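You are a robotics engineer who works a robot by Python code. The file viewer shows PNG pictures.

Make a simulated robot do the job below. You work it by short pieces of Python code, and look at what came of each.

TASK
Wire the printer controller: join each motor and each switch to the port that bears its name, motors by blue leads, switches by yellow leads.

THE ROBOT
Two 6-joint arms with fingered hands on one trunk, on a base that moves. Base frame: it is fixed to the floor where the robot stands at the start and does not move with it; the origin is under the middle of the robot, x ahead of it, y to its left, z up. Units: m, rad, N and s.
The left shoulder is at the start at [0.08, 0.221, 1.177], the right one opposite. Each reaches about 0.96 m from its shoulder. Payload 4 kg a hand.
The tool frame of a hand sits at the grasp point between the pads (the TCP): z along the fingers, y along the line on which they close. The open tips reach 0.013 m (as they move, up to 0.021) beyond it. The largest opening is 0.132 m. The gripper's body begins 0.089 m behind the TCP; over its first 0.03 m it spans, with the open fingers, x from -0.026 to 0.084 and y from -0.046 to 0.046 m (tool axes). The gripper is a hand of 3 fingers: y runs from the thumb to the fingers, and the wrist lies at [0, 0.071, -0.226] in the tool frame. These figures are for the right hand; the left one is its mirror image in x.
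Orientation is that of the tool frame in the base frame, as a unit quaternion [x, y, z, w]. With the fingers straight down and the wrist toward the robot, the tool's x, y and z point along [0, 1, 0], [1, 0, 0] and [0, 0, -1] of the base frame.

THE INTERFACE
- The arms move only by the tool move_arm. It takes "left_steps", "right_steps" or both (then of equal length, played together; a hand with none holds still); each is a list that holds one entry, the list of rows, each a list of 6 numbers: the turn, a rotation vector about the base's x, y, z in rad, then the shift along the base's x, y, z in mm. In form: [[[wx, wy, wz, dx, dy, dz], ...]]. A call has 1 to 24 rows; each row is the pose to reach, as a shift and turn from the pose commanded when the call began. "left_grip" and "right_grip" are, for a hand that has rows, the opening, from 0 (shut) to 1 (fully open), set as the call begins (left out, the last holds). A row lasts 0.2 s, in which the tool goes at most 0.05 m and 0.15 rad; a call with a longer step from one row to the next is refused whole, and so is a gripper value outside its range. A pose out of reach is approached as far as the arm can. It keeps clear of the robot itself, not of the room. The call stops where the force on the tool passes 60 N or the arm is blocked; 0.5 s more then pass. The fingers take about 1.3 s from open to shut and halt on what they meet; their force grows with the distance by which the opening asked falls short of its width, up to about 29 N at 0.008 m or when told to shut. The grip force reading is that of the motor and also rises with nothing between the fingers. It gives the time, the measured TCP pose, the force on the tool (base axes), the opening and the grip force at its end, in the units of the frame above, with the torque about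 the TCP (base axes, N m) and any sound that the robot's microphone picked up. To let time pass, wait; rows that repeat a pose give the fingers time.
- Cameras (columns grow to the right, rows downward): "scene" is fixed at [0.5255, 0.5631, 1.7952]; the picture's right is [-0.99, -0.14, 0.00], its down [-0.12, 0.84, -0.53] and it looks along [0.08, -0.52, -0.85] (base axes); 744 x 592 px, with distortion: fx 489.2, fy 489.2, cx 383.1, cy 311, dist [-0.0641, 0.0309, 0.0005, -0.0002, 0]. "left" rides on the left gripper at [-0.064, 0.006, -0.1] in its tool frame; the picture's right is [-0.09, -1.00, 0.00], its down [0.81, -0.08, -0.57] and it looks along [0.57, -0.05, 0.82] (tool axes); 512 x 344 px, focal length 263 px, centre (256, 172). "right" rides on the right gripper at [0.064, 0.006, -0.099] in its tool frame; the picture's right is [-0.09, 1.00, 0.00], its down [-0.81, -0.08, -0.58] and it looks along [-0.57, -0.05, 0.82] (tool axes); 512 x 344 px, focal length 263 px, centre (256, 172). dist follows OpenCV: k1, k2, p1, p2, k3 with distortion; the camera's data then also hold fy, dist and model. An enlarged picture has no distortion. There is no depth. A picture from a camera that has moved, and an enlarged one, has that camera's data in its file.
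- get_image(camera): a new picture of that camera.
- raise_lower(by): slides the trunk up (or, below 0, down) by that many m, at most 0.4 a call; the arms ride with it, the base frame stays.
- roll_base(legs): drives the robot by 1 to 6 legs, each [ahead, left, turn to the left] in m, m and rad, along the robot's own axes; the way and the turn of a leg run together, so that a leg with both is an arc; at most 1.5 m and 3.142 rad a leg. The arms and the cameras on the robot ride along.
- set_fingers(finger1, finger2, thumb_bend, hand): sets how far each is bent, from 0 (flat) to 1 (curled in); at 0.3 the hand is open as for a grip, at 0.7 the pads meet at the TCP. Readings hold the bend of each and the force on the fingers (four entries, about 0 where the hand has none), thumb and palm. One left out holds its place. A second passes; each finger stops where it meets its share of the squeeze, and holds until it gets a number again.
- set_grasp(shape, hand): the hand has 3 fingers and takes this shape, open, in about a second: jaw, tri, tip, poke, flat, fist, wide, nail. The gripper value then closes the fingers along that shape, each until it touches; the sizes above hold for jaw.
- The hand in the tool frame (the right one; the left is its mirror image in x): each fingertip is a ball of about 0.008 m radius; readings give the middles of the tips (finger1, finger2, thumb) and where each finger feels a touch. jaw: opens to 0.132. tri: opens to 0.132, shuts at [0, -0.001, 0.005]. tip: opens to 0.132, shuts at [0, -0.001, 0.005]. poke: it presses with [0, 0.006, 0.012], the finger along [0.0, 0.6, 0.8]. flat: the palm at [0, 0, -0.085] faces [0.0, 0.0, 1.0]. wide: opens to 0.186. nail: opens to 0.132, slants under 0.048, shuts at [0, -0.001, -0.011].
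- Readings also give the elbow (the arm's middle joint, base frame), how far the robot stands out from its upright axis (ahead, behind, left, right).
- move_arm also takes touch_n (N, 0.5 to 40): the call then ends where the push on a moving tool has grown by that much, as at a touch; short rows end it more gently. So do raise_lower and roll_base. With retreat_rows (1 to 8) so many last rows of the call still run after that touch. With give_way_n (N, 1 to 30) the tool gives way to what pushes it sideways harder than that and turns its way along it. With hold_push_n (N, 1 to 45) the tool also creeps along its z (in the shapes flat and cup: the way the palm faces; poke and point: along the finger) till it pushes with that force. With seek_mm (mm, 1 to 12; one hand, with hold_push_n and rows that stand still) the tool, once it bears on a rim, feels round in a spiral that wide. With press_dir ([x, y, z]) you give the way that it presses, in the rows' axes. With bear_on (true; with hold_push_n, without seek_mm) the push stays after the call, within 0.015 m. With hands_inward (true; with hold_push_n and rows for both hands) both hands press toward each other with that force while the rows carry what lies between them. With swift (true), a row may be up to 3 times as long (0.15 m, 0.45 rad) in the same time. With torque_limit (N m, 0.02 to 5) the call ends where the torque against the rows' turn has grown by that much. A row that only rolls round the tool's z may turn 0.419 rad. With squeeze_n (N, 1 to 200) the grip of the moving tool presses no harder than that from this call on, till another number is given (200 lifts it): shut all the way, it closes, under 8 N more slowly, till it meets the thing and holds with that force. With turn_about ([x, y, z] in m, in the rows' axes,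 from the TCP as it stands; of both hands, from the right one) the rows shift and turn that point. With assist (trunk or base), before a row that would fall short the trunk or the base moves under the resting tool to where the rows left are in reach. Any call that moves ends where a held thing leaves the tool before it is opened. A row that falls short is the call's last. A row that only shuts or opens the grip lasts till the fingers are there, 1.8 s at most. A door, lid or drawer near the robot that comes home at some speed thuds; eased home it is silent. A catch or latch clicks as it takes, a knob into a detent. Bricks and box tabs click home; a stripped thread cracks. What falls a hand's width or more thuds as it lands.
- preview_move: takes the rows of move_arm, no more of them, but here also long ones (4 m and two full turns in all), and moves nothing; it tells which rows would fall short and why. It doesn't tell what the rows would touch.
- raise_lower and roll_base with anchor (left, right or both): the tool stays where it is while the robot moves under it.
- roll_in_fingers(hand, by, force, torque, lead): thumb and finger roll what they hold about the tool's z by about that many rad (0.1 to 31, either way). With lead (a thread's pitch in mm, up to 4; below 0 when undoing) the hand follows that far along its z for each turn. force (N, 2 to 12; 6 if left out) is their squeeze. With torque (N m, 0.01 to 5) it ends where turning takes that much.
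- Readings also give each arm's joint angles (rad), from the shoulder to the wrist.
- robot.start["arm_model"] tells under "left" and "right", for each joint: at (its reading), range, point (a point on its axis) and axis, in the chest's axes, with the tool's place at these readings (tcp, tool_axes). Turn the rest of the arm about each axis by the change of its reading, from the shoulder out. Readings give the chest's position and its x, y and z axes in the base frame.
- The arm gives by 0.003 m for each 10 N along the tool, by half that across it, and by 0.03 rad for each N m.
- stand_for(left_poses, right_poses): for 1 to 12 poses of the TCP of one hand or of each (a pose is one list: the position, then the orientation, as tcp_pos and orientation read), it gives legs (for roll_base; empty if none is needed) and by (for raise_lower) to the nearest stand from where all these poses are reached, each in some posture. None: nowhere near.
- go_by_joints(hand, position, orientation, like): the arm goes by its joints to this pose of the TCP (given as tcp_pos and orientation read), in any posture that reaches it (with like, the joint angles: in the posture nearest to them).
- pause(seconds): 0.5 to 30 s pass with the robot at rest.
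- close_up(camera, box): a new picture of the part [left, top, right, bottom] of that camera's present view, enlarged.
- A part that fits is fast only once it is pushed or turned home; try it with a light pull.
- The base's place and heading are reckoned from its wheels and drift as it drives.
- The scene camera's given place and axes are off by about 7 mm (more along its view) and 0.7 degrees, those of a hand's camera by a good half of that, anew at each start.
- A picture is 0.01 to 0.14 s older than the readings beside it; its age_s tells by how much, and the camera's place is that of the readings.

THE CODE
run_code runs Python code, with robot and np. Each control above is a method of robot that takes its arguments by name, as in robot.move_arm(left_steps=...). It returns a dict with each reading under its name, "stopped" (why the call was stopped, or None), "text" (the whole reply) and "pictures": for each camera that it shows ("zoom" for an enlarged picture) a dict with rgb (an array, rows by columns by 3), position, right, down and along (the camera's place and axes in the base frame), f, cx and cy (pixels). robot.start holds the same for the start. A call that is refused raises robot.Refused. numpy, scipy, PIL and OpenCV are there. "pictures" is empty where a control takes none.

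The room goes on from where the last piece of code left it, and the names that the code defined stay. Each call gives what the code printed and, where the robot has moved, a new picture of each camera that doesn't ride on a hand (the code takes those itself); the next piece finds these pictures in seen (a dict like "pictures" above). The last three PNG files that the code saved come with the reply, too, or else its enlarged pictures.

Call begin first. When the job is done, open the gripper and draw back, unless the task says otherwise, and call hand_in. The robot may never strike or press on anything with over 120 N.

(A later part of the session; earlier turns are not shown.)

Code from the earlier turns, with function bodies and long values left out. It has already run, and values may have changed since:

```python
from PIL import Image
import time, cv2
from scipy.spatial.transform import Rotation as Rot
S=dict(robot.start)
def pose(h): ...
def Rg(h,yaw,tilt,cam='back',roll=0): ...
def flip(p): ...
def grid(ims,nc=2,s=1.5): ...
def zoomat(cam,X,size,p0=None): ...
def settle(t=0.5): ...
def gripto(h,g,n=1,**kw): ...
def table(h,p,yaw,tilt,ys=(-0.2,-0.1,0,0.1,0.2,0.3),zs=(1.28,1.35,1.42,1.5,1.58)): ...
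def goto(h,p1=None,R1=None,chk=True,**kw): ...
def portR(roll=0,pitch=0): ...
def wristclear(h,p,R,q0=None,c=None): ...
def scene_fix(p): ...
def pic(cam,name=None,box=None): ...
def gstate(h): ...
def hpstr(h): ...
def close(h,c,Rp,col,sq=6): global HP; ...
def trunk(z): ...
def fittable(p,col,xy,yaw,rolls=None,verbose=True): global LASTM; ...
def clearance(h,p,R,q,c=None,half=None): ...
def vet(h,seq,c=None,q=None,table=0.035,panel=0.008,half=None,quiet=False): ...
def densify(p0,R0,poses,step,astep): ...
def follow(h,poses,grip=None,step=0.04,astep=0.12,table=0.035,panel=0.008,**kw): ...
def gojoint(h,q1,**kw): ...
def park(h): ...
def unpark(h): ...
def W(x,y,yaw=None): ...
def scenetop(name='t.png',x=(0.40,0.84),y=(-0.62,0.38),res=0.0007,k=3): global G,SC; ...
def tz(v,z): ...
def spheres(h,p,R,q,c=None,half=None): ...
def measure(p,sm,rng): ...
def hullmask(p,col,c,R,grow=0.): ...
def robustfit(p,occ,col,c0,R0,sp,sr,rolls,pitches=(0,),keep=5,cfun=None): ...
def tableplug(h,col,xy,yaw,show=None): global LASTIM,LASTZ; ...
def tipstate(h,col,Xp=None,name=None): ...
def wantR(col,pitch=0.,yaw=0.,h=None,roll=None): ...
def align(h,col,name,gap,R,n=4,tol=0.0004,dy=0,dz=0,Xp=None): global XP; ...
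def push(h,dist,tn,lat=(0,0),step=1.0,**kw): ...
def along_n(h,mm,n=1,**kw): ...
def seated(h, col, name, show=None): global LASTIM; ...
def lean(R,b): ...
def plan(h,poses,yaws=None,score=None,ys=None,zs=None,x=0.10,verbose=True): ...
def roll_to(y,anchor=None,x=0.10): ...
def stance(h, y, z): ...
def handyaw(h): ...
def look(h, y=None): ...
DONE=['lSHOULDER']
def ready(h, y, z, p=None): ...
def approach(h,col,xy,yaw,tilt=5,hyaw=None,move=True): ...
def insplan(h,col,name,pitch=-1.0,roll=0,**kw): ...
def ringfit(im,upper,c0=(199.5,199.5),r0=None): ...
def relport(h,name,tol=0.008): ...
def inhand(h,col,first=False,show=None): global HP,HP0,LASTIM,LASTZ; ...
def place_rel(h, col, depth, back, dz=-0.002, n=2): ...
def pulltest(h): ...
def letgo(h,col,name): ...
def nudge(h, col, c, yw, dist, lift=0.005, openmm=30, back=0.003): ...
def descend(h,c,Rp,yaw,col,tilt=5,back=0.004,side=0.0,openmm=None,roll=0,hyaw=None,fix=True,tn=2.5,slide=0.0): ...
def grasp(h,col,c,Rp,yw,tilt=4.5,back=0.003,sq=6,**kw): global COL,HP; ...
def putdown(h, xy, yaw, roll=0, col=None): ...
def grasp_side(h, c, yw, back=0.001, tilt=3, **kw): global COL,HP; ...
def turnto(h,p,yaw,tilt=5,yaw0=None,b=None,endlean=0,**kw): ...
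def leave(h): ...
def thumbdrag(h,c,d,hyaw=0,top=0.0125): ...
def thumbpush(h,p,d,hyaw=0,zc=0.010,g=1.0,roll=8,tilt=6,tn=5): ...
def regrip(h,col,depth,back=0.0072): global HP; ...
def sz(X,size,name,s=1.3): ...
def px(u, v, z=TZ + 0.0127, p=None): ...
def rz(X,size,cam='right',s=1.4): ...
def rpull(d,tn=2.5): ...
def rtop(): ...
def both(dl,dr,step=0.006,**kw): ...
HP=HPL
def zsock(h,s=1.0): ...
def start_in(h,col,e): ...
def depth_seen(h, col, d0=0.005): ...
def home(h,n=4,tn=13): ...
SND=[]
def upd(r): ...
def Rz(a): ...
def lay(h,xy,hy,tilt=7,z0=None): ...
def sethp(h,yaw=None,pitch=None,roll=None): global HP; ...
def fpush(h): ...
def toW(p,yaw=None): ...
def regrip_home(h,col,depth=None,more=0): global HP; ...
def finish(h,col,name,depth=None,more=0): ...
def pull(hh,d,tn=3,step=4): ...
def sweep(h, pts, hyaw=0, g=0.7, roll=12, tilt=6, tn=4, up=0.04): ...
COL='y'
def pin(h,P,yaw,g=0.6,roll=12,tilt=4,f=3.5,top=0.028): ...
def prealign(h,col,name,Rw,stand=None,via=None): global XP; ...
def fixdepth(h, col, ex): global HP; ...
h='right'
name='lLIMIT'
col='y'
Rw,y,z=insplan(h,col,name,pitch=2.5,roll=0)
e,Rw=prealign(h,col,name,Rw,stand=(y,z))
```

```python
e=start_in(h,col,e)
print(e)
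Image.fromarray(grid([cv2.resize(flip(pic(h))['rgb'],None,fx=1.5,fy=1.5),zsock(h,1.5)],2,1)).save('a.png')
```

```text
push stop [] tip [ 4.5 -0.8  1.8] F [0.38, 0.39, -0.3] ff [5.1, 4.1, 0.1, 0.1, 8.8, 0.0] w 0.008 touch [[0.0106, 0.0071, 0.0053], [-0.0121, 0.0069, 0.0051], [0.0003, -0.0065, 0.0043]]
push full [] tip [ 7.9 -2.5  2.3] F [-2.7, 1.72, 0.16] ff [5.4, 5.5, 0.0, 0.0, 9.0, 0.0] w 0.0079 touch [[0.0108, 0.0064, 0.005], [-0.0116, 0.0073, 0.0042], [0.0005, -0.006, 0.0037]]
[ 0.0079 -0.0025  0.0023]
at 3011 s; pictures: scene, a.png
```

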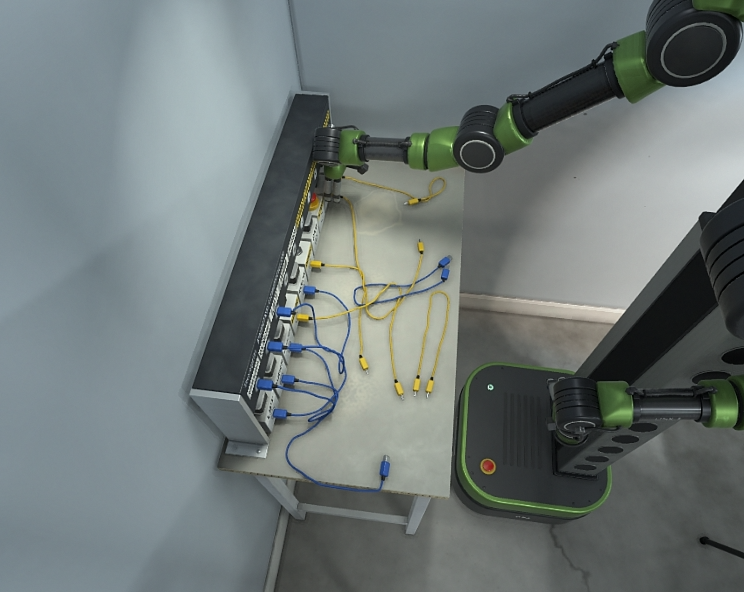

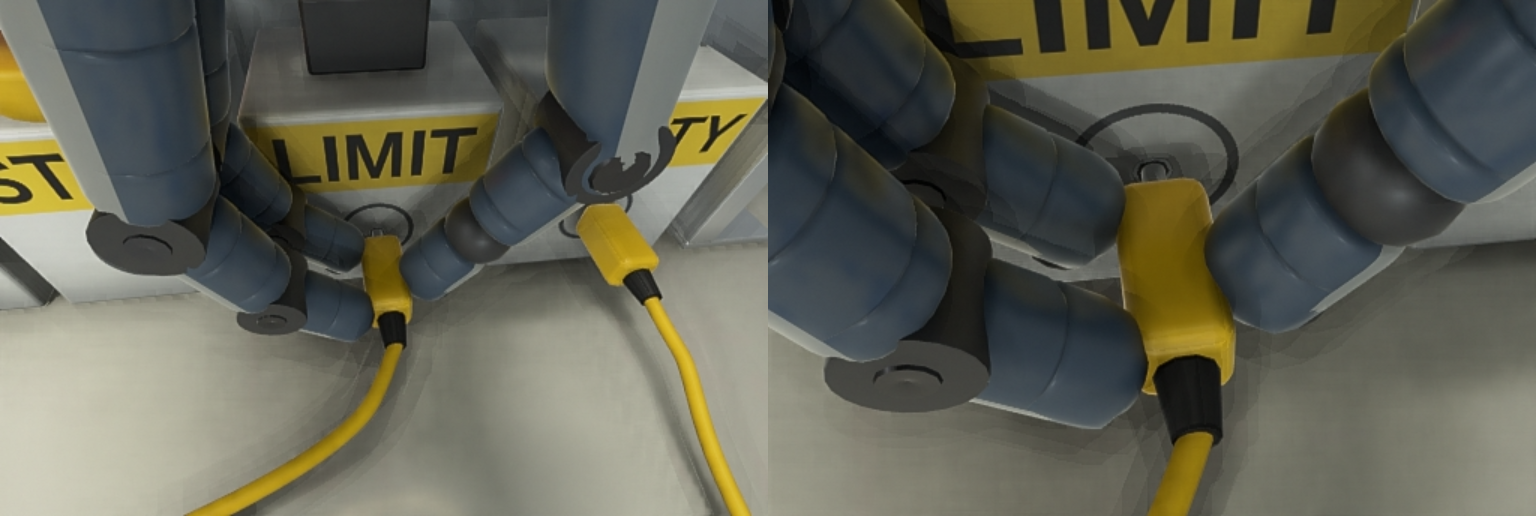

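```python
print(wristclear(h,*pose(h)))
ok=finish(h,col,name,more=1);print(ok,DONE)
```

```text
{'e': np.float64(0.0001), 'm': np.float64(0.37), 'wrist': np.float64(0.0039), 'wz': np.float64(1.06), 'palm': np.float64(0.0057), 'q': array([ 0.15,  0.7 ,  0.  ,  0.67, -0.73, -1.27, -1.5 ])}
depth after opening 6 0.0085
t 3018.5 w 0.0077 ff [6.2, 8.0, 0.0, 0.0, 15.1, 0.0] tips [[0.0118, 0.0109, 0.0054], [-0.012, 0.0127, 0.0048], [-0.0001, -0.0113, 0.0036]] touch [[0.01, 0.0063, 0.0032], [-0.0105, 0.0065, 0.0053], [-0.0001, -0.0051, 0.0042]]
push stop [] tip [ 9.6 -0.1 -2.5] F [-6.03, -2.13, 0.31] ff [7.3, 8.0, 0.1, 0.1, 16.2, 0.0] w 0.0079 touch [[0.0086, 0.0061, 0.0044], [-0.0106, 0.0074, 0.0053], [0.0003, -0.0047, 0.0033]]
push full [] tip [11.2 -0.2 -3. ] F [-13.84, -0.68, 0.28] ff [9.4, 8.3, 0.1, 0.1, 16.9, 0.0] w 0.008 touch [[0.0094, 0.0059, 0.003], [-0.0104, 0.007, 0.0045], [-0.0002, -0.0051, 0.0038]]
push stop [] tip [11.1 -1.4 -4.7] F [-9.0, -1.13, 2.44] ff [7.9, 9.2, 0.0, 0.0, 17.1, 0.0] w 0.008 touch [[0.0092, 0.0056, 0.0044], [-0.0109, 0.0064, 0.0049], [0.0006, -0.005, 0.0036]]
push stop [] tip [11.2 -1.4 -4.9] F [-8.08, -0.72, 2.28] ff [7.8, 9.2, 0.0, 0.0, 17.2, 0.1] w 0.0081 touch [[0.0084, 0.0066, 0.0039], [-0.0103, 0.0071, 0.005], [0.0001, -0.0047, 0.0042]]
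snap False (np.int64(6), 0.009000000000000001)
False ['lSHOULDER', 'lEMPTY', 'lAUGER', 'lLIFT', 'uLIFT', 'uSHOULDER', 'uELBOW', 'lELBOW', 'lHOME', 'lPROBE']
at 3033 s; pictures: scene, a.png
```

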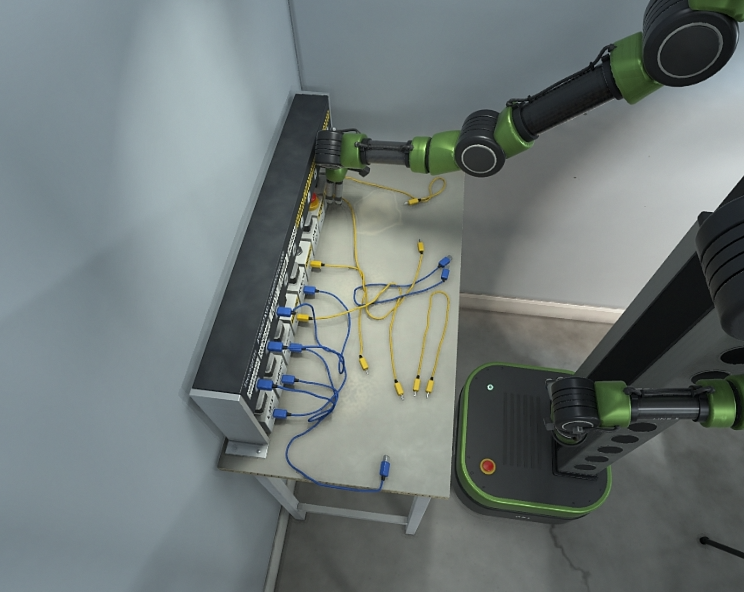

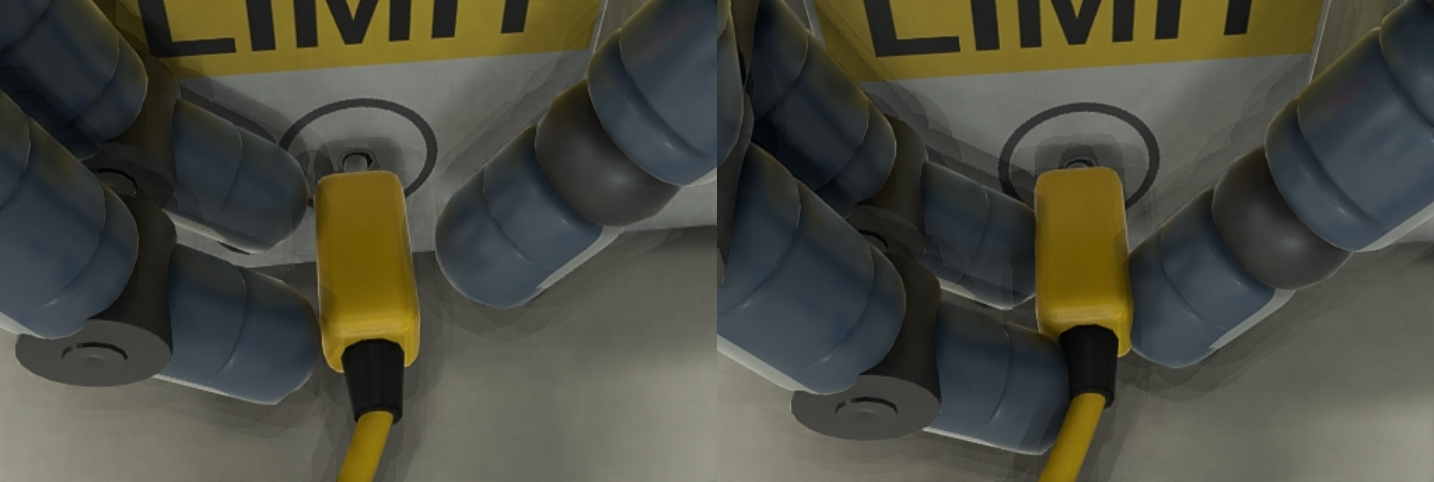

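```python
print(wristclear(h,*pose(h)),S[h+'_mean force'],S.get(h+'_torque'),hpstr(h));print(S['text'] if 'text' in S else '')
Image.fromarray(grid([cv2.resize(flip(pic(h))['rgb'],None,fx=1.5,fy=1.5),sz([0.78,-0.38,0.9],0.2,None,1.0)[:516]],2,1)).save('a.png') if False else None
Image.fromarray(cv2.resize(flip(pic(h))['rgb'],None,fx=2,fy=2)).save('a.png');_=sz([0.78,-0.38,0.92],0.35,'b.png')
```

```text
{'e': np.float64(0.0), 'm': np.float64(0.4), 'wrist': np.float64(0.0079), 'wz': np.float64(1.052), 'palm': np.float64(0.0092), 'q': array([ 0.15,  0.68,  0.  ,  0.7 , -0.73, -1.26, -1.5 ])} [-8.08, -0.72, 2.28] [-0.02, -0.04, 0.06] in hand: fwd,left,up [ 7.2 -0.4 -5.5] yaw 1.5 pitch(down) 6.5 roll 3.4
time_s: 3032.5
left_tcp_pos: [0.2183, 0.1296, 0.8188]
left_orientation: [0.929, 0.123, -0.088, 0.338]
left_wrist_force: [-0.1, -0.5, 0.3]
left_mean force: [0.49, 0.03, -0.05]
left_torque: [0.0, -0.02, -0.02]
left_width: 0.0522
left_grip_force: 0.0
left_shape: jaw
left_bend: [0.54, 0.54, 0.54]
left_finger forces: [0.1, 0.0, 0.0, 0.0, 0.0, 0.0]
left_fingertips: [[-0.0125, 0.0336, 0.0054], [0.0112, 0.0336, 0.0045], [-0.0004, -0.0354, 0.004]]
left_joint angles: [0.054, -0.85, 0.0, 2.194, 0.01, -1.595, -1.456]
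left_elbow: [-0.0688, 0.2078, 1.1441]
right_tcp_pos: [0.7925, -0.3819, 0.8275]
right_orientation: [-0.002, 0.999, -0.005, 0.045]
right_wrist_force: [-6.6, -1.1, 2.7]
right_mean force: [-8.08, -0.72, 2.28]
right_torque: [-0.02, -0.04, 0.06]
right_width: 0.0081
right_grip_force: 16.4
right_shape: jaw
right_bend: [0.69, 0.67, 0.68]
right_finger forces: [7.8, 9.2, 0.0, 0.0, 17.2, 0.1]
right_fingertips: [[0.0122, 0.011, 0.005], [-0.012, 0.0127, 0.0048], [-0.0006, -0.0115, 0.0032]]
right_touch: [[0.0084, 0.0066, 0.0039], [-0.0103, 0.0071, 0.005], [0.0001, -0.0047, 0.0042]]
right_joint angles: [0.15, 0.653, 0.0, 0.75, -0.723, -1.274, -1.517]
right_elbow: [0.4427, -0.2605, 1.1458]
trunk travel left (down, up): [-0.674, 0.166]
robot x, y, heading: [0.1085, 0.0007, -0.001]
stands out: [0.708, 0.29, 0.296, 0.439]
chest position: [0.1076, -0.001, 1.4214]
chest axes: [[1.0, 0.0012, -0.0003], [-0.0012, 1.0, 0.0003], [0.0003, -0.0003, 1.0]]
at 3033 s; pictures: a.png, b.png
```

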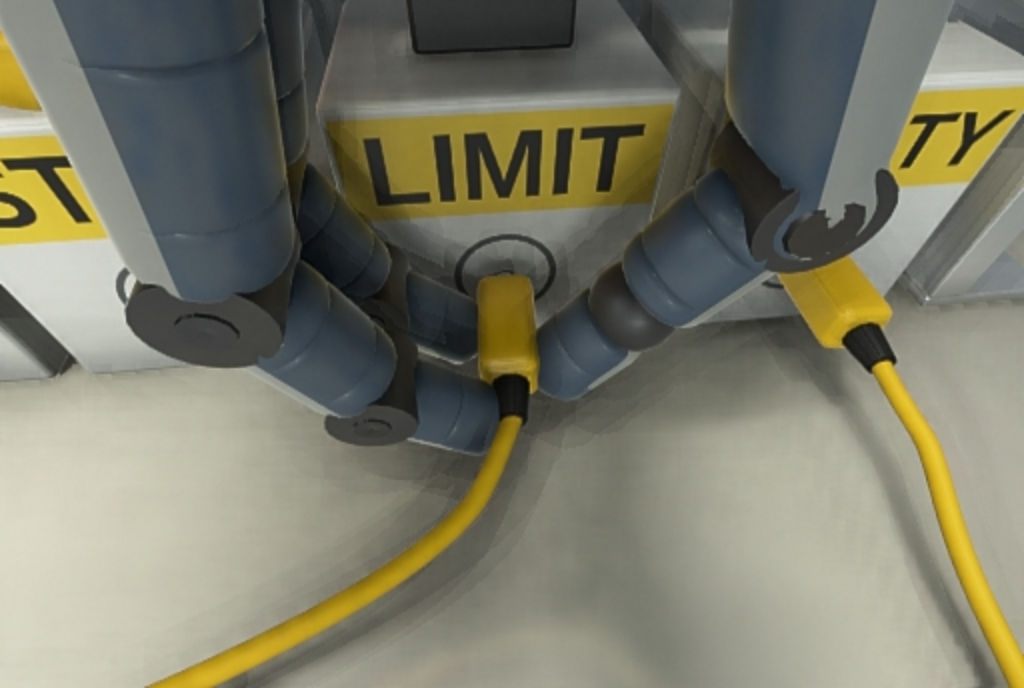

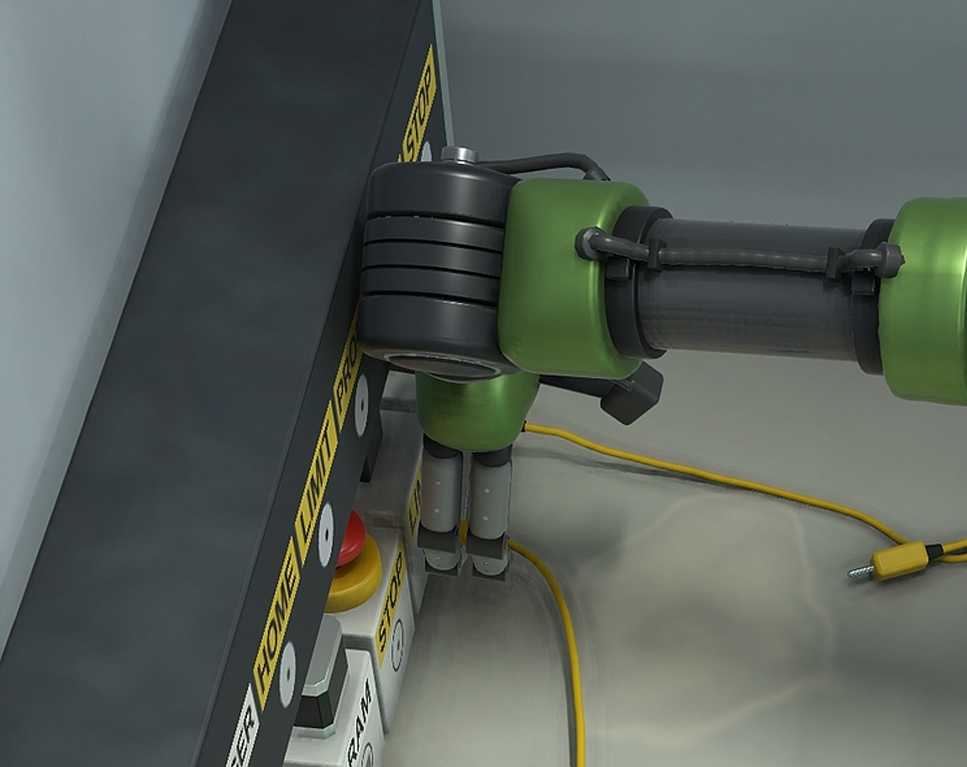

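```python
along_n(h,-0.8-max(0,fpush(h)-3)*0.15);gripto(h,17/132);settle()
s,d=depth_seen(h,col);print('depth',s,d);a=zsock(h,1.4)
off=place_rel(h,col,d,0.0072,dz=-0.0005)
gripto(h,0.0,squeeze_n=10);gripto(h,0.0,squeeze_n=16);settle()
tR=pose(h)[1];ro=Rot.from_matrix(portR().T@tR@HP[1]).as_euler('ZYX')[2]
HP=(off,tR.T@portR()@Rot.from_euler('x',ro).as_matrix());gstate(h);print(S[h+'_mean force'],tipstate(h,col,XP)[0]*1000)
b=zsock(h,1.4)
r,e=push(h,12,16,step=.5)
print(depth_seen(h,col))
Image.fromarray(grid([a,b,zsock(h,1.4)],3,0.8)).save('a.png')
```

```text
depth 6 0.009500000000000001
t 3040.6 w 0.0092 ff [5.1, 6.9, 0.0, 0.1, 12.6, 0.0] tips [[0.0112, 0.0099, 0.0047], [-0.0131, 0.0124, 0.0048], [-0.0001, -0.0135, 0.0026]] touch [[0.0098, 0.0037, 0.0038], [-0.0107, 0.007, 0.0037], [0.0006, -0.006, 0.0036]]
[-0.67, 0.11, 0.03] [ 9.9394  0.5027 -0.4291]
push stop [] tip [10.5  0.7 -0.8] F [-5.71, -1.54, 0.68] ff [6.7, 7.6, 0.1, 0.0, 15.1, 0.0] w 0.0091 touch [[0.0096, 0.0045, 0.0044], [-0.0108, 0.0078, 0.0047], [0.0001, -0.0057, 0.0043]]
(np.int64(6), 0.01)
at 3046 s; pictures: scene, a.png
```

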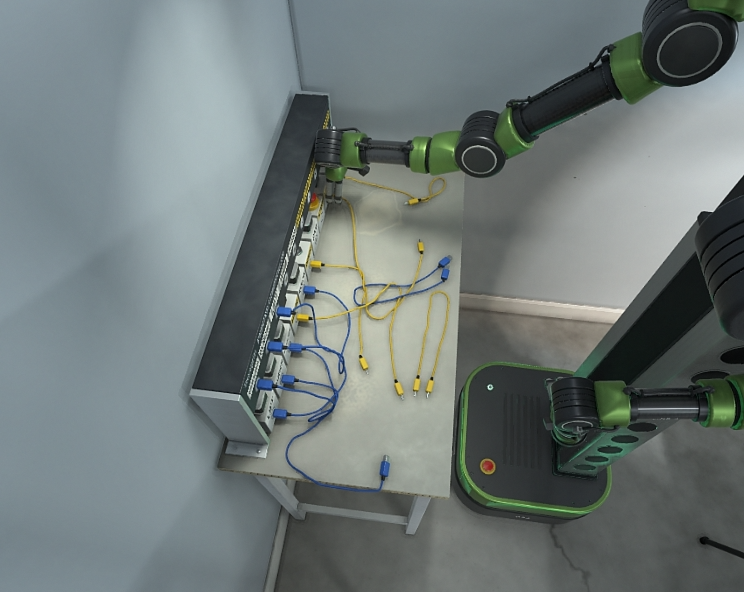

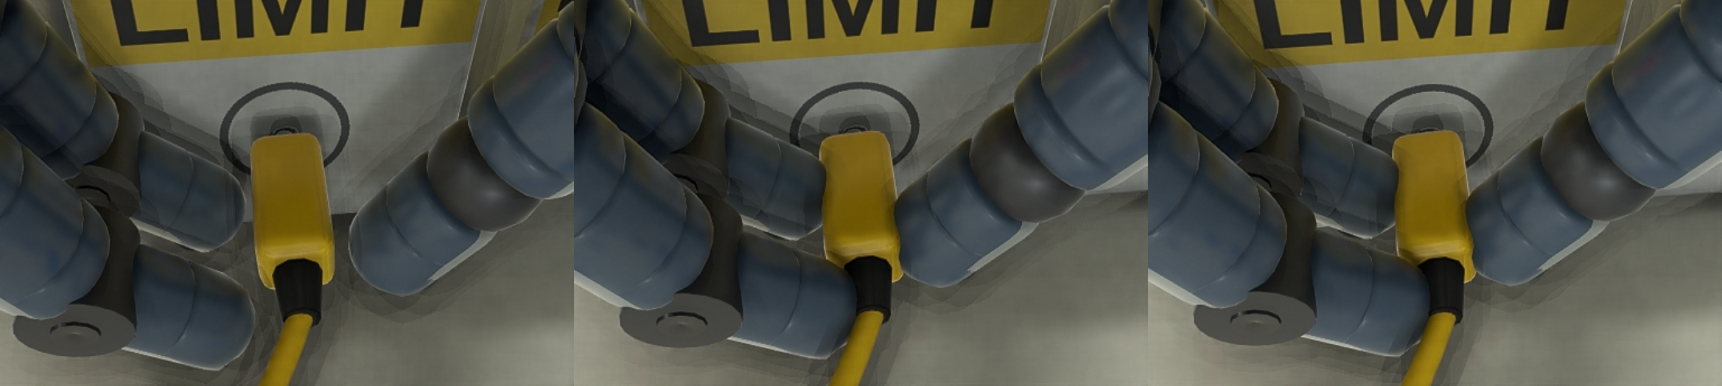

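```python
print(SND[-12:]);print(r['text'][:1500]);print(r['stopped'])
```

```text
[(2144.5, 'heard: snap'), (2294.7, 'heard: snap'), (2489.3, 'heard: thud'), (2736.8, 'heard: snap'), (2910.2, 'heard: snap')]
time_s: 3045.4
left_tcp_pos: [0.2188, 0.1296, 0.8188]
left_orientation: [0.928, 0.124, -0.088, 0.339]
left_wrist_force: [-0.1, 0.7, 0.4]
left_torque: [0.0, 0.01, 0.0]
left_width: 0.0522
left_grip_force: 0.0
left_shape: jaw
left_bend: [0.54, 0.54, 0.54]
left_finger forces: [0.0, 0.1, 0.0, 0.1, 0.1, 0.0]
left_fingertips: [[-0.0125, 0.0336, 0.0054], [0.0112, 0.0336, 0.0045], [-0.0004, -0.0354, 0.004]]
left_joint angles: [0.054, -0.85, 0.0, 2.194, 0.01, -1.595, -1.456]
left_elbow: [-0.0665, 0.2054, 1.1435]
right_tcp_pos: [0.7934, -0.3832, 0.8304]
right_orientation: [-0.001, 0.999, -0.004, 0.043]
right_wrist_force: [-6.1, -0.9, 1.2]
right_torque: [-0.02, -0.01, 0.04]
right_width: 0.0092
right_grip_force: 16.2
right_shape: jaw
right_bend: [0.69, 0.68, 0.67]
right_finger forces: [6.9, 8.1, 0.1, 0.0, 15.3, 0.0]
right_fingertips: [[0.0112, 0.0099, 0.0047], [-0.0131, 0.0124, 0.0048], [0.0003, -0.0122, 0.003]]
right_touch: [[0.0098, 0.0055, 0.0036], [-0.0114, 0.0074, 0.0036], [0.0002, -0.0055, 0.0037]]
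right_joint angles: [0.15, 0.653, 0.0, 0.759, -0.719, -1.285, -1.527]
right_elbow: [0.4465, -0.2605, 1.1456]
right joints allow a turn about the tool's z of: [0.349, -1.222]
trunk travel left (down, up): [-0.674, 0.166]
robot x, y, heading: [0.1086, 0.0006, -0.001]
stands out: [0.709, 0.29, 0.296, 0.44]
chest position: [0.1095, -0.0013, 1.4206]
chest axes: [[1.0, 0.0017, -0.0008], [-0.0017, 1.0, 0.0003], [0.0008, -0.0003, 1.0]]
stopped in row 21 (right hand): the force on the tool changed
stopped in row 21 (right hand): the force on the tool changed by as much as was asked; the commanded pose now lies on the row's line, as far along as the tool got
at 3046 s; pictures: none, as the robot has not moved
```

```python
along_n(h,-1.5);gripto(h,24/132);settle();tp,tR=pose(h)
XP8=XP.copy()
goto(h,tp+[-0.004,0,0.028],tR,step=0.008,quiet=True);settle();gripto(h,0.3);settle()
print(depth_seen(h,col));a=flip(zoomat(h,XP-portR()[:,0]*0.012,0.04))['rgb']
tp,tR=pose(h);follow(h,[(tp+portR()@[0,-0.078,0],tR)],table=0.02,panel=0.002,step=0.012);settle()
XP=XP8+portR()@[0,-0.078,0];print(depth_seen(h,col));b=flip(zoomat(h,XP-portR()[:,0]*0.012,0.04))['rgb'];XP=XP8
Image.fromarray(grid([a,b],2,1.5)).save('a.png')
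```

```text
(np.int64(6), 0.009500000000000001)
(np.int64(6), 0.0135)
at 3054 s; pictures: scene, a.png
```

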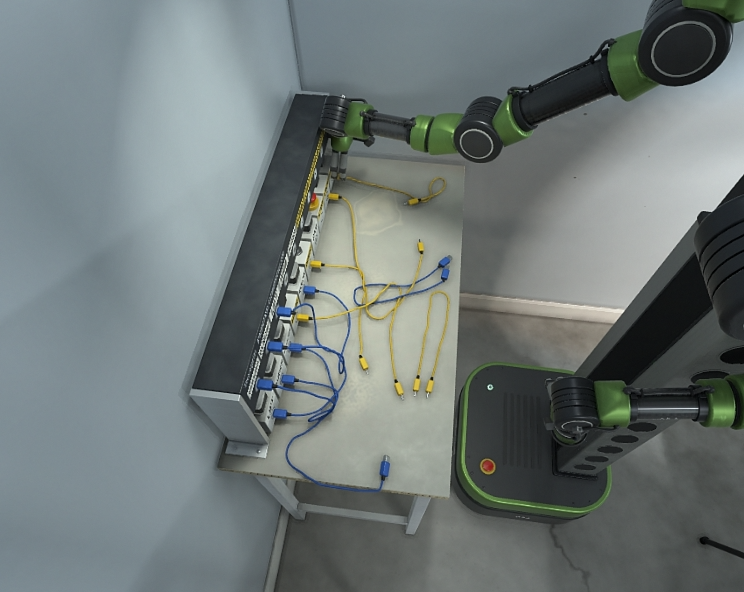

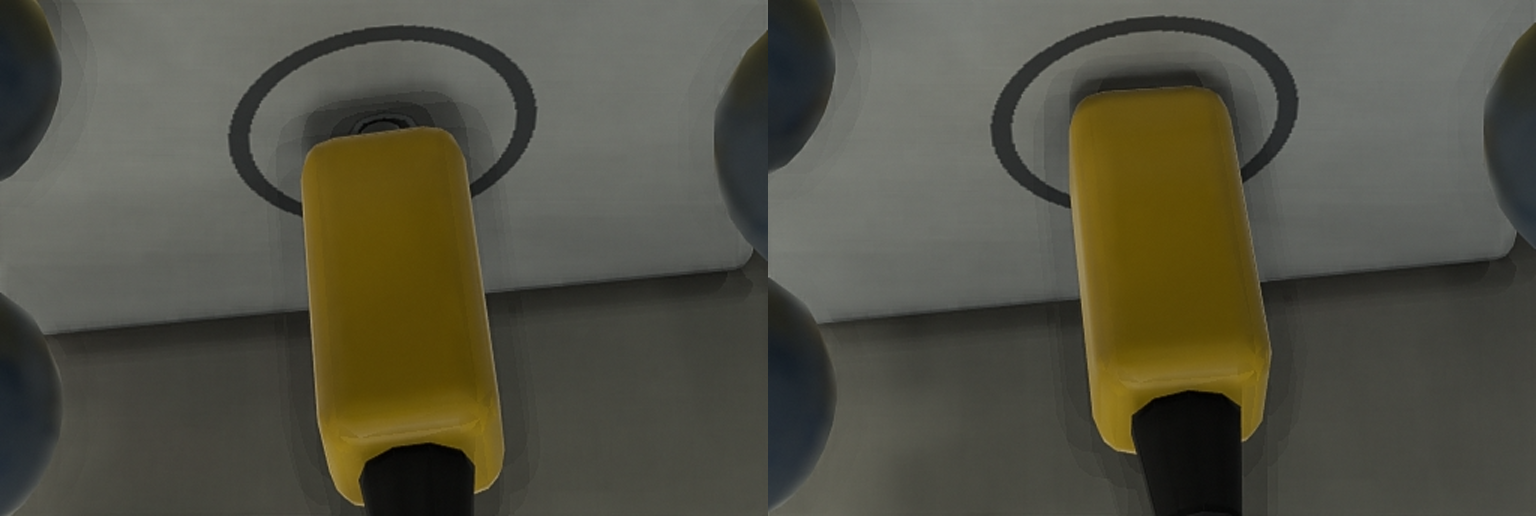

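```python
tp,tR=pose(h);follow(h,[(tp+portR()@[0,0.078,0],tR)],table=0.02,panel=0.002,step=0.012);gripto(h,24/132);settle()
tp,tR=pose(h);goto(h,tp+[0.002,0,-0.026],tR,step=0.006,quiet=True,touch_n=4);settle();gripto(h,18/132);settle()
s,d=depth_seen(h,col);print('depth',s,d)
off=place_rel(h,col,d,0.0072,dz=-0.001)
gripto(h,0.0,squeeze_n=10);gripto(h,0.0,squeeze_n=22);settle()
HP=(off,pose(h)[1].T@portR()@Rot.from_euler('x',ro).as_matrix());gstate(h);print(S[h+'_mean force'],tipstate(h,col,XP)[0]*1000,wristclear(h,*pose(h)))
b=zsock(h,1.4)
r,e=push(h,16,23,step=.7,lat=(0,0.3))
print(depth_seen(h,col),r['stopped'],SND[-1])
Image.fromarray(grid([b,zsock(h,1.4)],2,1)).save('a.png')
```

```text
depth 6 0.01
t 3065.5 w 0.0091 ff [8.2, 10.2, 0.0, 0.1, 21.2, 0.0] tips [[0.0119, 0.0099, 0.0041], [-0.0126, 0.0136, 0.005], [-0.0003, -0.0113, 0.0037]] touch [[0.0104, 0.0055, 0.0032], [-0.0118, 0.0074, 0.005], [-0.0001, -0.0054, 0.0039]]
[0.13, -1.23, -0.14] [10.1952 -1.0165 -3.0684] {'e': np.float64(0.0001), 'm': np.float64(0.45), 'wrist': np.float64(0.0081), 'wz': np.float64(1.054), 'palm': np.float64(0.0104), 'q': array([ 0.15,  0.66,  0.  ,  0.75, -0.72, -1.28, -1.52])}
  SOUND (3070.2, 'heard: snap')
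push full ['heard: snap'] tip [13.7 -1.8 -1.6] F [-6.15, 0.93, -0.01] ff [9.2, 12.1, 0.0, 0.1, 20.9, 0.0] w 0.0091 touch [[0.0111, 0.0043, 0.0034], [-0.0122, 0.0084, 0.0042], [0.0003, -0.0053, 0.0036]]
(np.int64(6), 0.014) None (3070.2, 'heard: snap')
at 3071 s; hardest press of base, trunk or arm so far: 38 N; pictures: scene, a.png
```

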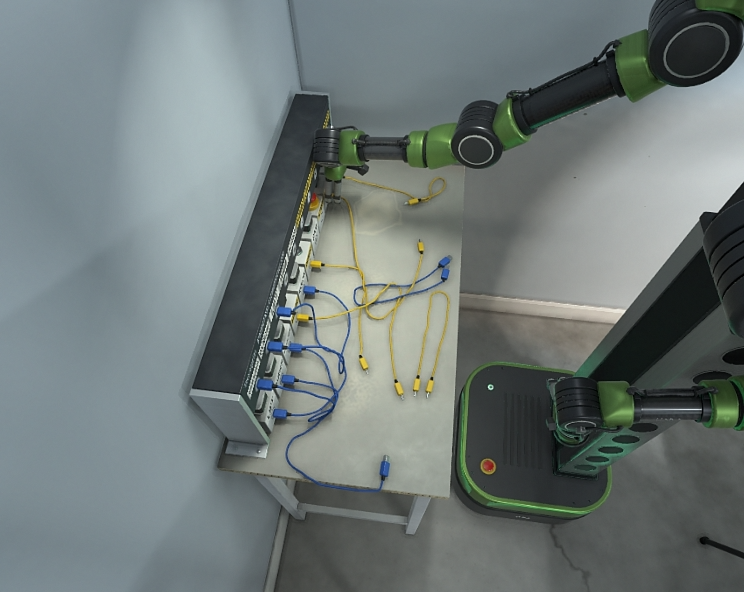

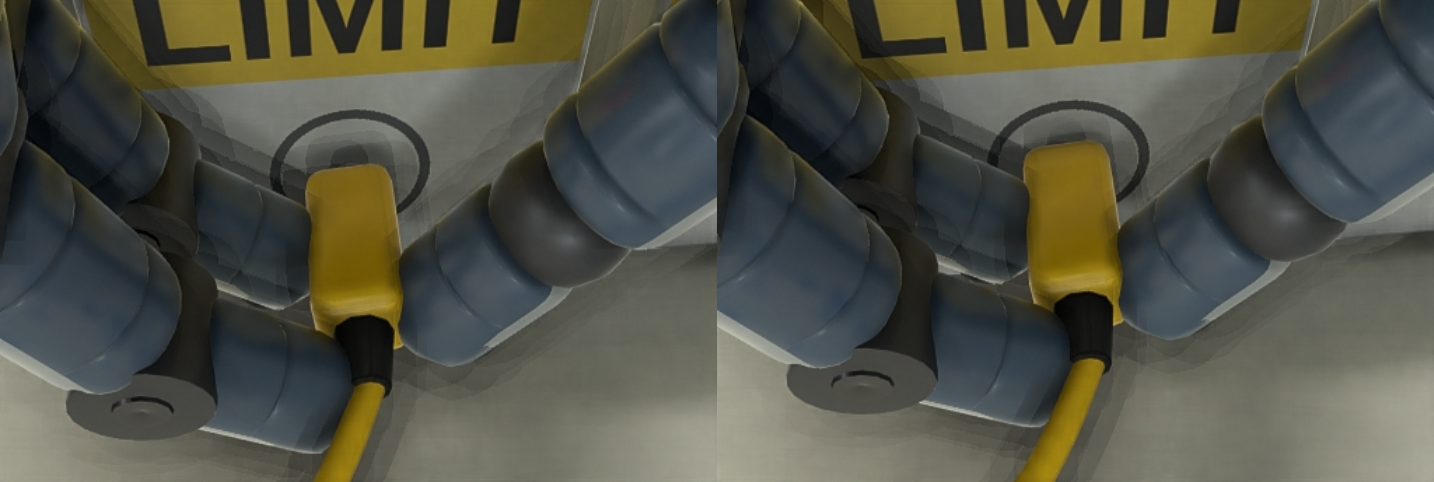

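```python
print(wristclear(h,*pose(h)))
along_n(h,-5,n=2);settle();print(S[h+'_mean force'],wristclear(h,*pose(h)))
ok=pulltest(h)
print(ok,depth_seen(h,col))
if ok: letgo(h,col,name);Image.fromarray(LASTIM).save('a.png')
print(DONE)
```

```text
{'e': np.float64(0.0), 'm': np.float64(0.28), 'wrist': np.float64(0.0022), 'wz': np.float64(1.054), 'palm': np.float64(0.0058), 'q': array([ 0.15,  0.74,  0.  ,  0.58, -0.74, -1.23, -1.47])}
[-6.03, -1.78, 0.6] {'e': np.float64(0.0), 'm': np.float64(0.34), 'wrist': np.float64(0.0031), 'wz': np.float64(1.053), 'palm': np.float64(0.0058), 'q': array([ 0.15,  0.71,  0.  ,  0.64, -0.73, -1.25, -1.49])}
pull [-8.5, -5.2, -2.2, -2.2, -1.9, -0.4, 2.1]
True (np.int64(6), 0.014)
['lSHOULDER', 'lEMPTY', 'lAUGER', 'lLIFT', 'uLIFT', 'uSHOULDER', 'uELBOW', 'lELBOW', 'lHOME', 'lPROBE', 'lLIMIT']
at 3084 s; hardest press of base, trunk or arm so far: 38 N; pictures: scene, a.png
```

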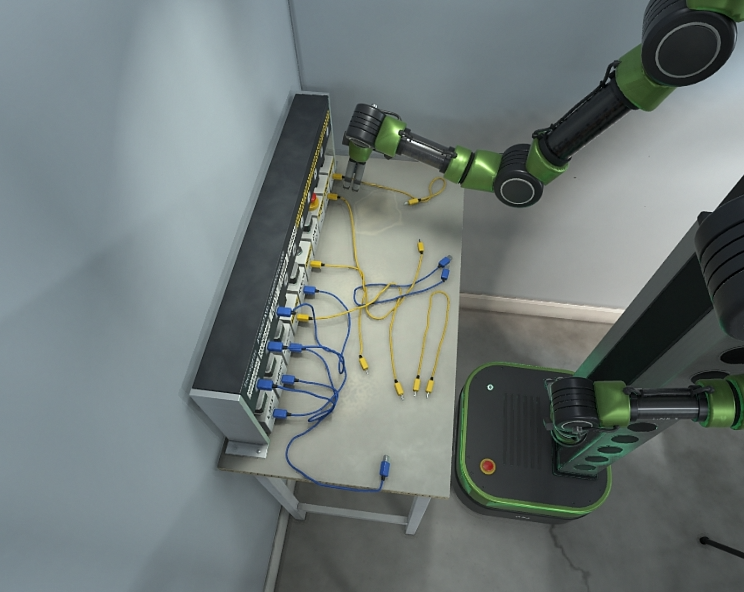

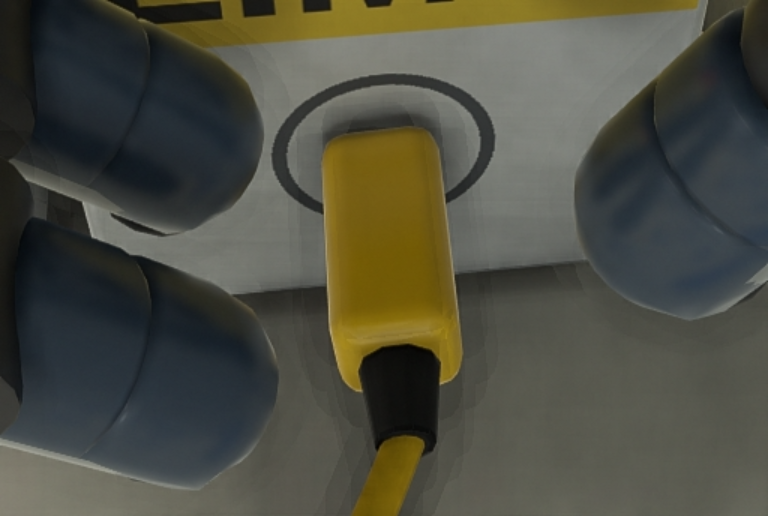

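```python
def home(h,n=4,tn=None):
    # push until the snap is heard, with rising force; never let the wrist come near the panel
    for i,F in enumerate((17,21,24,26)[:n]):
        f=fpush(h);e=tipstate(h,COL,XP)[0]
        dist=min(15,max(2,(0.0135-e[0])*1000)+0.45*(F-max(f,0)))
        if XP[2]<0.9:
            room=(wristclear(h,*pose(h))['wrist']-0.006)*1000
            if room<dist:
                print('wrist room only %.1f mm'%room);dist=room
                if dist<3:return False
        r,e=push(h,dist,float(max(5,F-max(f,0))),step=.6,lat=(0,0.3))
        if 'snap' in r['text']: return True
        if e[0]>0.0165: break
    return False
tp,tR=pose(h);xy,yw=W(0.572,-0.407,27)
table(h,np.r_[xy,0.815],yw,5,ys=(-0.21,-0.1,0,0.1),zs=(1.35,1.42,1.5,1.58))
follow(h,[([0.66,-0.39,0.90],Rg(h,10,8))],table=0.02,panel=0.0)
c,Rp,yw=approach(h,'y',(0.572,-0.407),27,move=False)
Image.fromarray(grid([cv2.resize(flip(pic(h))['rgb'],None,fx=1.5,fy=1.5),LASTIM],2,1)).save('a.png')
```

```text
right [ 0.583 -0.41   0.815] 27.223678125842916 5   y: (-0.21, -0.1, 0, 0.1)
1.35  0.43  0.60  0.62  0.42
1.42  0.60  0.77  0.71  0.48
1.5  0.78  0.89  0.74  0.59
1.58  0.79  0.69  0.52  0.35
stance y 0.00 z 1.42 margin 0.55 [ 0.36  0.02  0.    1.89 -0.4  -1.33 -2.4 ]
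table fit q 0.86 out 0.000 [ 0.5843 -0.4123  0.8102] yaw,pitch(down),roll [ 27.8   0.3 -30.8]
at 3090 s; hardest press of base, trunk or arm so far: 38 N; pictures: scene, a.png
```

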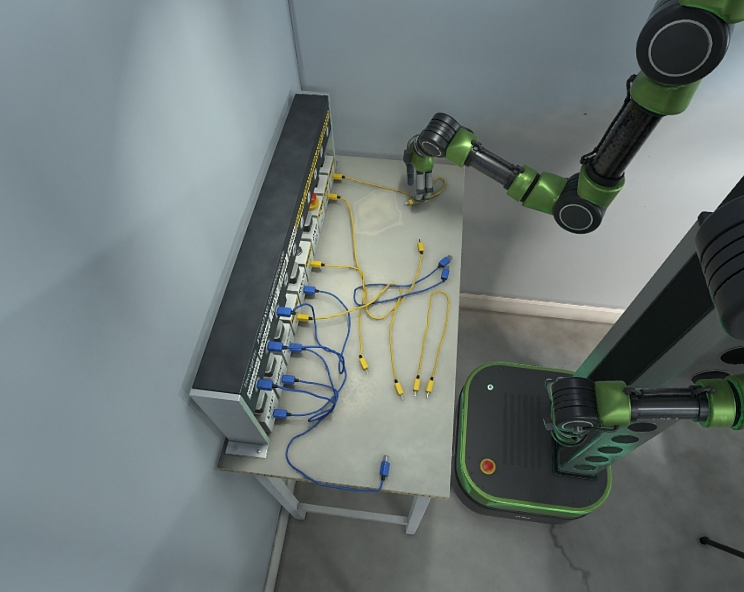

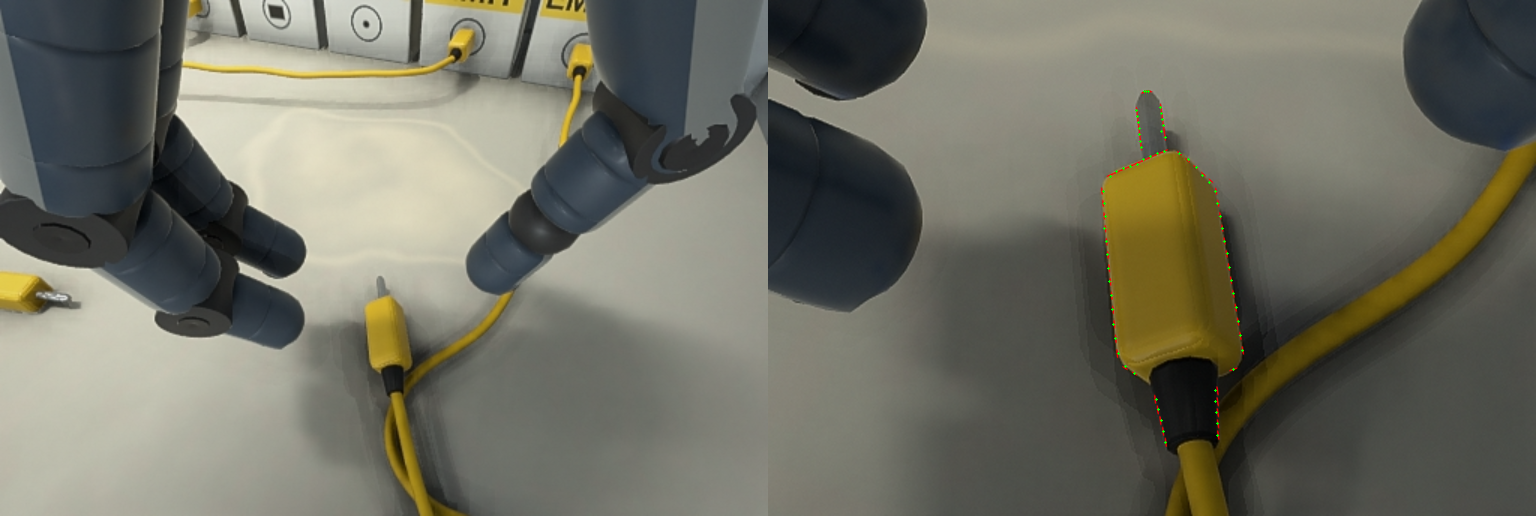

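```python
grasp(h,'y',c,Rp,yw,back=0.003,tilt=4.5,roll=-8,openmm=25)
```

```text
down: err [0.8 0.6] z-TZ 15.3 F [-0.16, 0.02, 0.67] [0.9, 0.1, 0.0, 0.0, 0.0, 0.0] touched
t 3108.5 w 0.0074 ff [2.8, 3.3, 0.1, 0.1, 6.0, 0.0] tips [[0.0117, 0.0125, 0.0041], [-0.0119, 0.012, 0.0061], [-0.0008, -0.0129, 0.0037]] touch [[0.0108, 0.0077, 0.0054], [-0.0108, 0.0061, 0.005], [-0.0002, -0.0063, 0.0051]]
q 0.83 out 0.002 in hand: fwd,left,up [ 2.2 -1.1 -9.7] yaw -3.7 pitch(down) 5.7 roll -12.4
at 3109 s; hardest press of base, trunk or arm so far: 38 N; pictures: scene, a.png
```

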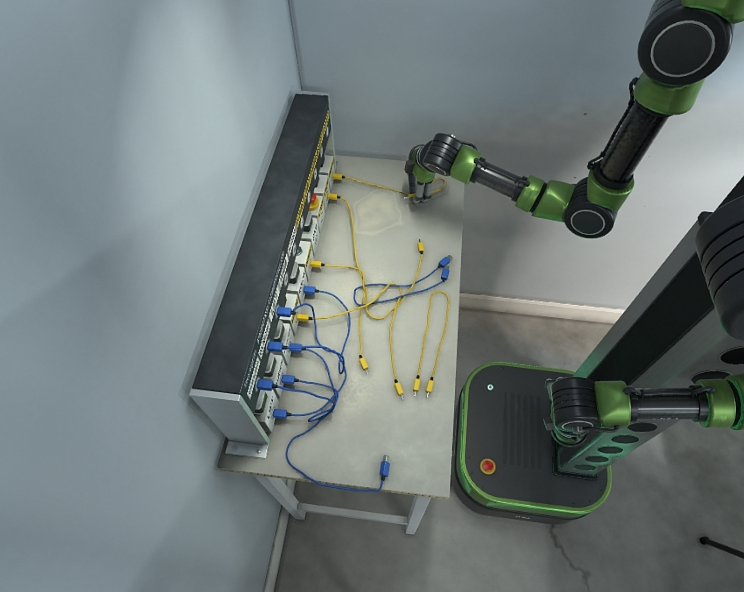

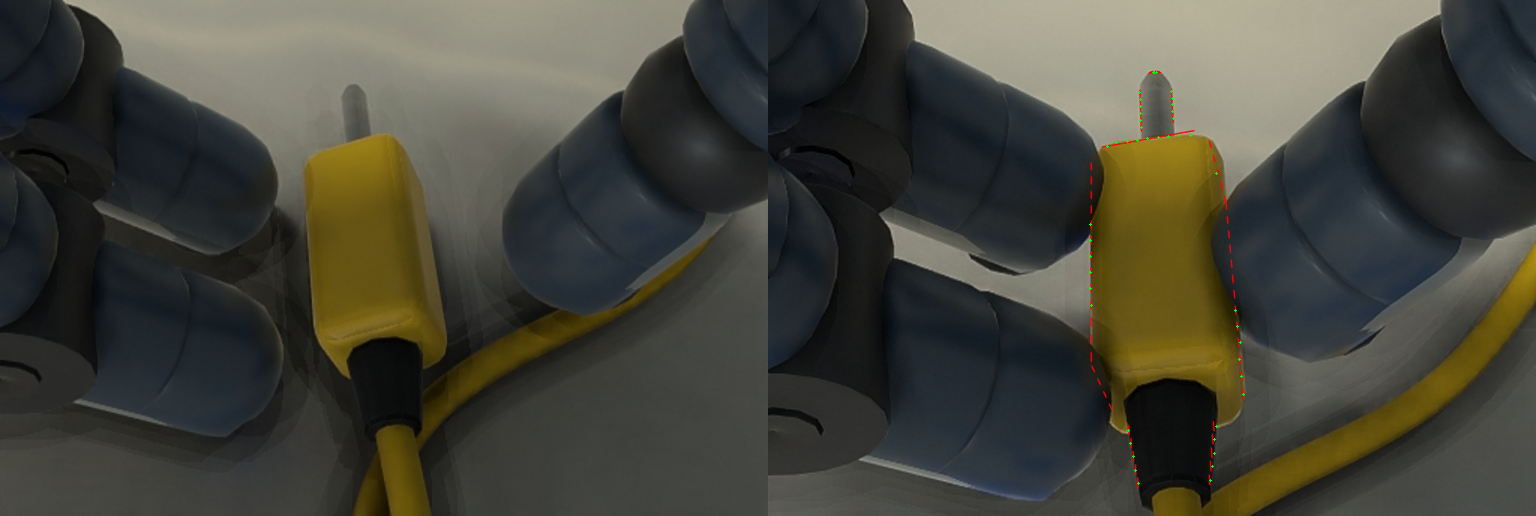

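```python
gripto(h,0.0,squeeze_n=8);sethp(h,roll=-4)
name='uEMPTY'
follow(h,[([0.60,-0.40,0.88],Rg(h,15,5))],table=0.01,step=0.012);settle()
stance(h,0.0,1.52)
follow(h,[([0.63,-0.39,0.95],Rg(h,0,6))],table=0.01,step=0.012);settle();print(S[h+'_mean force'])
inhand(h,col,show='a.png')
Rw,y,z=insplan(h,col,name,pitch=1.2,roll=0)
_=sz([0.65,-0.42,0.86],0.45,'b.png')
```

```text
in hand: fwd,left,up [ 2.2 -1.1 -9.7] yaw -3.7 pitch(down) 5.7 roll -4.0
[0.13, -0.04, -0.04]
q 0.78 out 0.002 in hand: fwd,left,up [ 2.2 -1.2 -9.7] yaw -3.1 pitch(down) 6.0 roll -12.2
stance y 0.00 z 1.52 margin 0.47 [ 0.15  0.62  0.    0.98 -0.67 -1.35 -1.69]
{'e': np.float64(0.0), 'm': np.float64(0.65), 'wrist': np.float64(0.0119), 'wz': np.float64(1.211), 'palm': np.float64(0.0107), 'q': array([ 0.15,  0.62,  0.  ,  0.98, -0.67, -1.35, -1.69])}
at 3116 s; hardest press of base, trunk or arm so far: 38 N; pictures: scene, a.png, b.png
```

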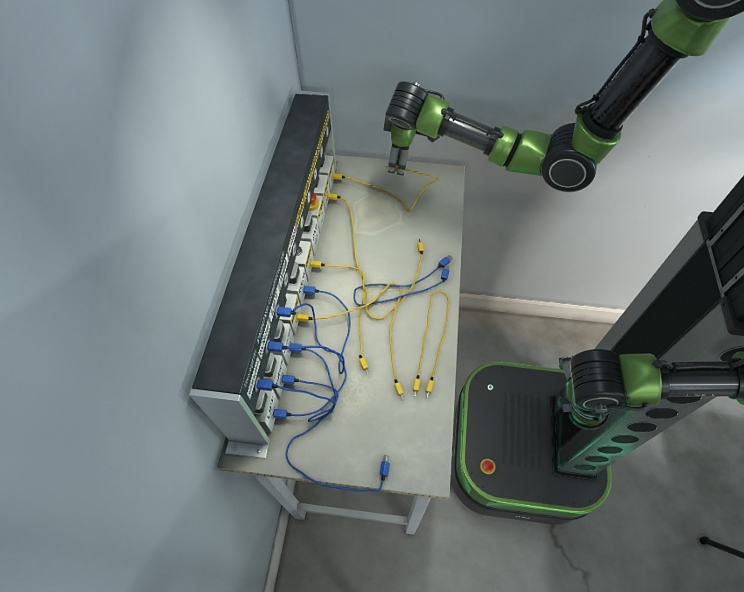

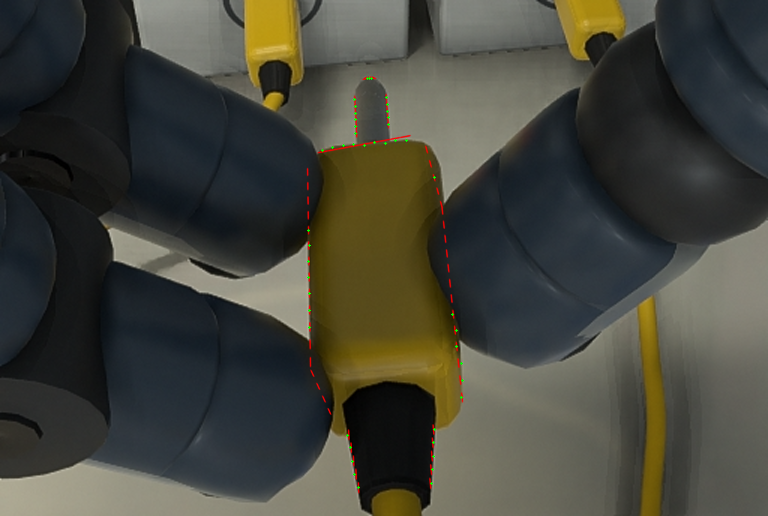

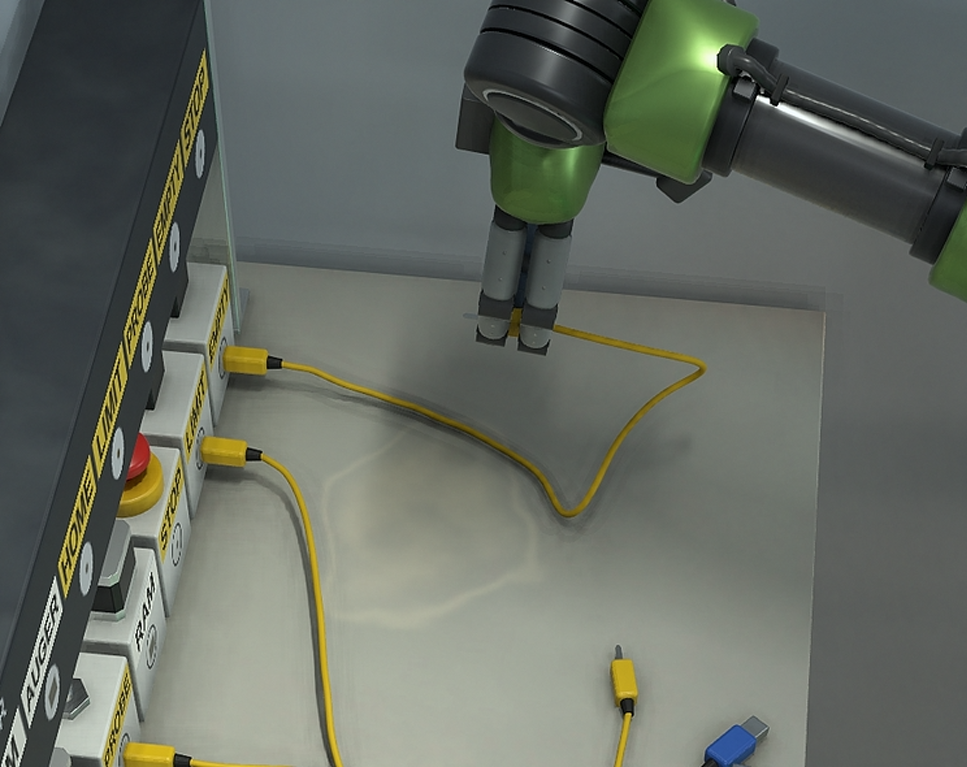

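```python
e,Rw=prealign(h,col,name,Rw,via=[(0.06,0,0.0),(0.035,0,0)])
Image.fromarray(grid([cv2.resize(flip(pic(h))['rgb'],None,fx=1.5,fy=1.5),zsock(h,1.5)],2,1)).save('a.png')
```

```text
loc 3 ports; d [ 0.0006 -0.0017 -0.0007  0.0023  0.0003  0.0004  0.0003] med res mm 0.002
q 0.77 out 0.006 in hand: fwd,left,up [ 2.1 -1.1 -9.7] yaw -3.4 pitch(down) 5.0 roll -12.4
q 0.79 out 0.003 in hand: fwd,left,up [ 2.1 -1.1 -9.8] yaw -3.4 pitch(down) 4.9 roll -12.6
  seen [-0.5  1.5  0.2] tip rel [-14.2  -0.5  -0.6] ypr [  0.1  -1.2 -12.1]
  seen [-0.4  1.4  0.5] tip rel [-10.7   0.1   0.3] ypr [  0.1  -1.3 -12.1]
q 0.80 out 0.003 in hand: fwd,left,up [ 2.2 -1.1 -9.8] yaw -3.4 pitch(down) 5.2 roll -11.9
  seen [-0.4  1.4  0.5] tip rel [-10.7   0.    0.1] ypr [  0.1  -1.  -11.4]
at 3124 s; hardest press of base, trunk or arm so far: 38 N; pictures: scene, a.png
```

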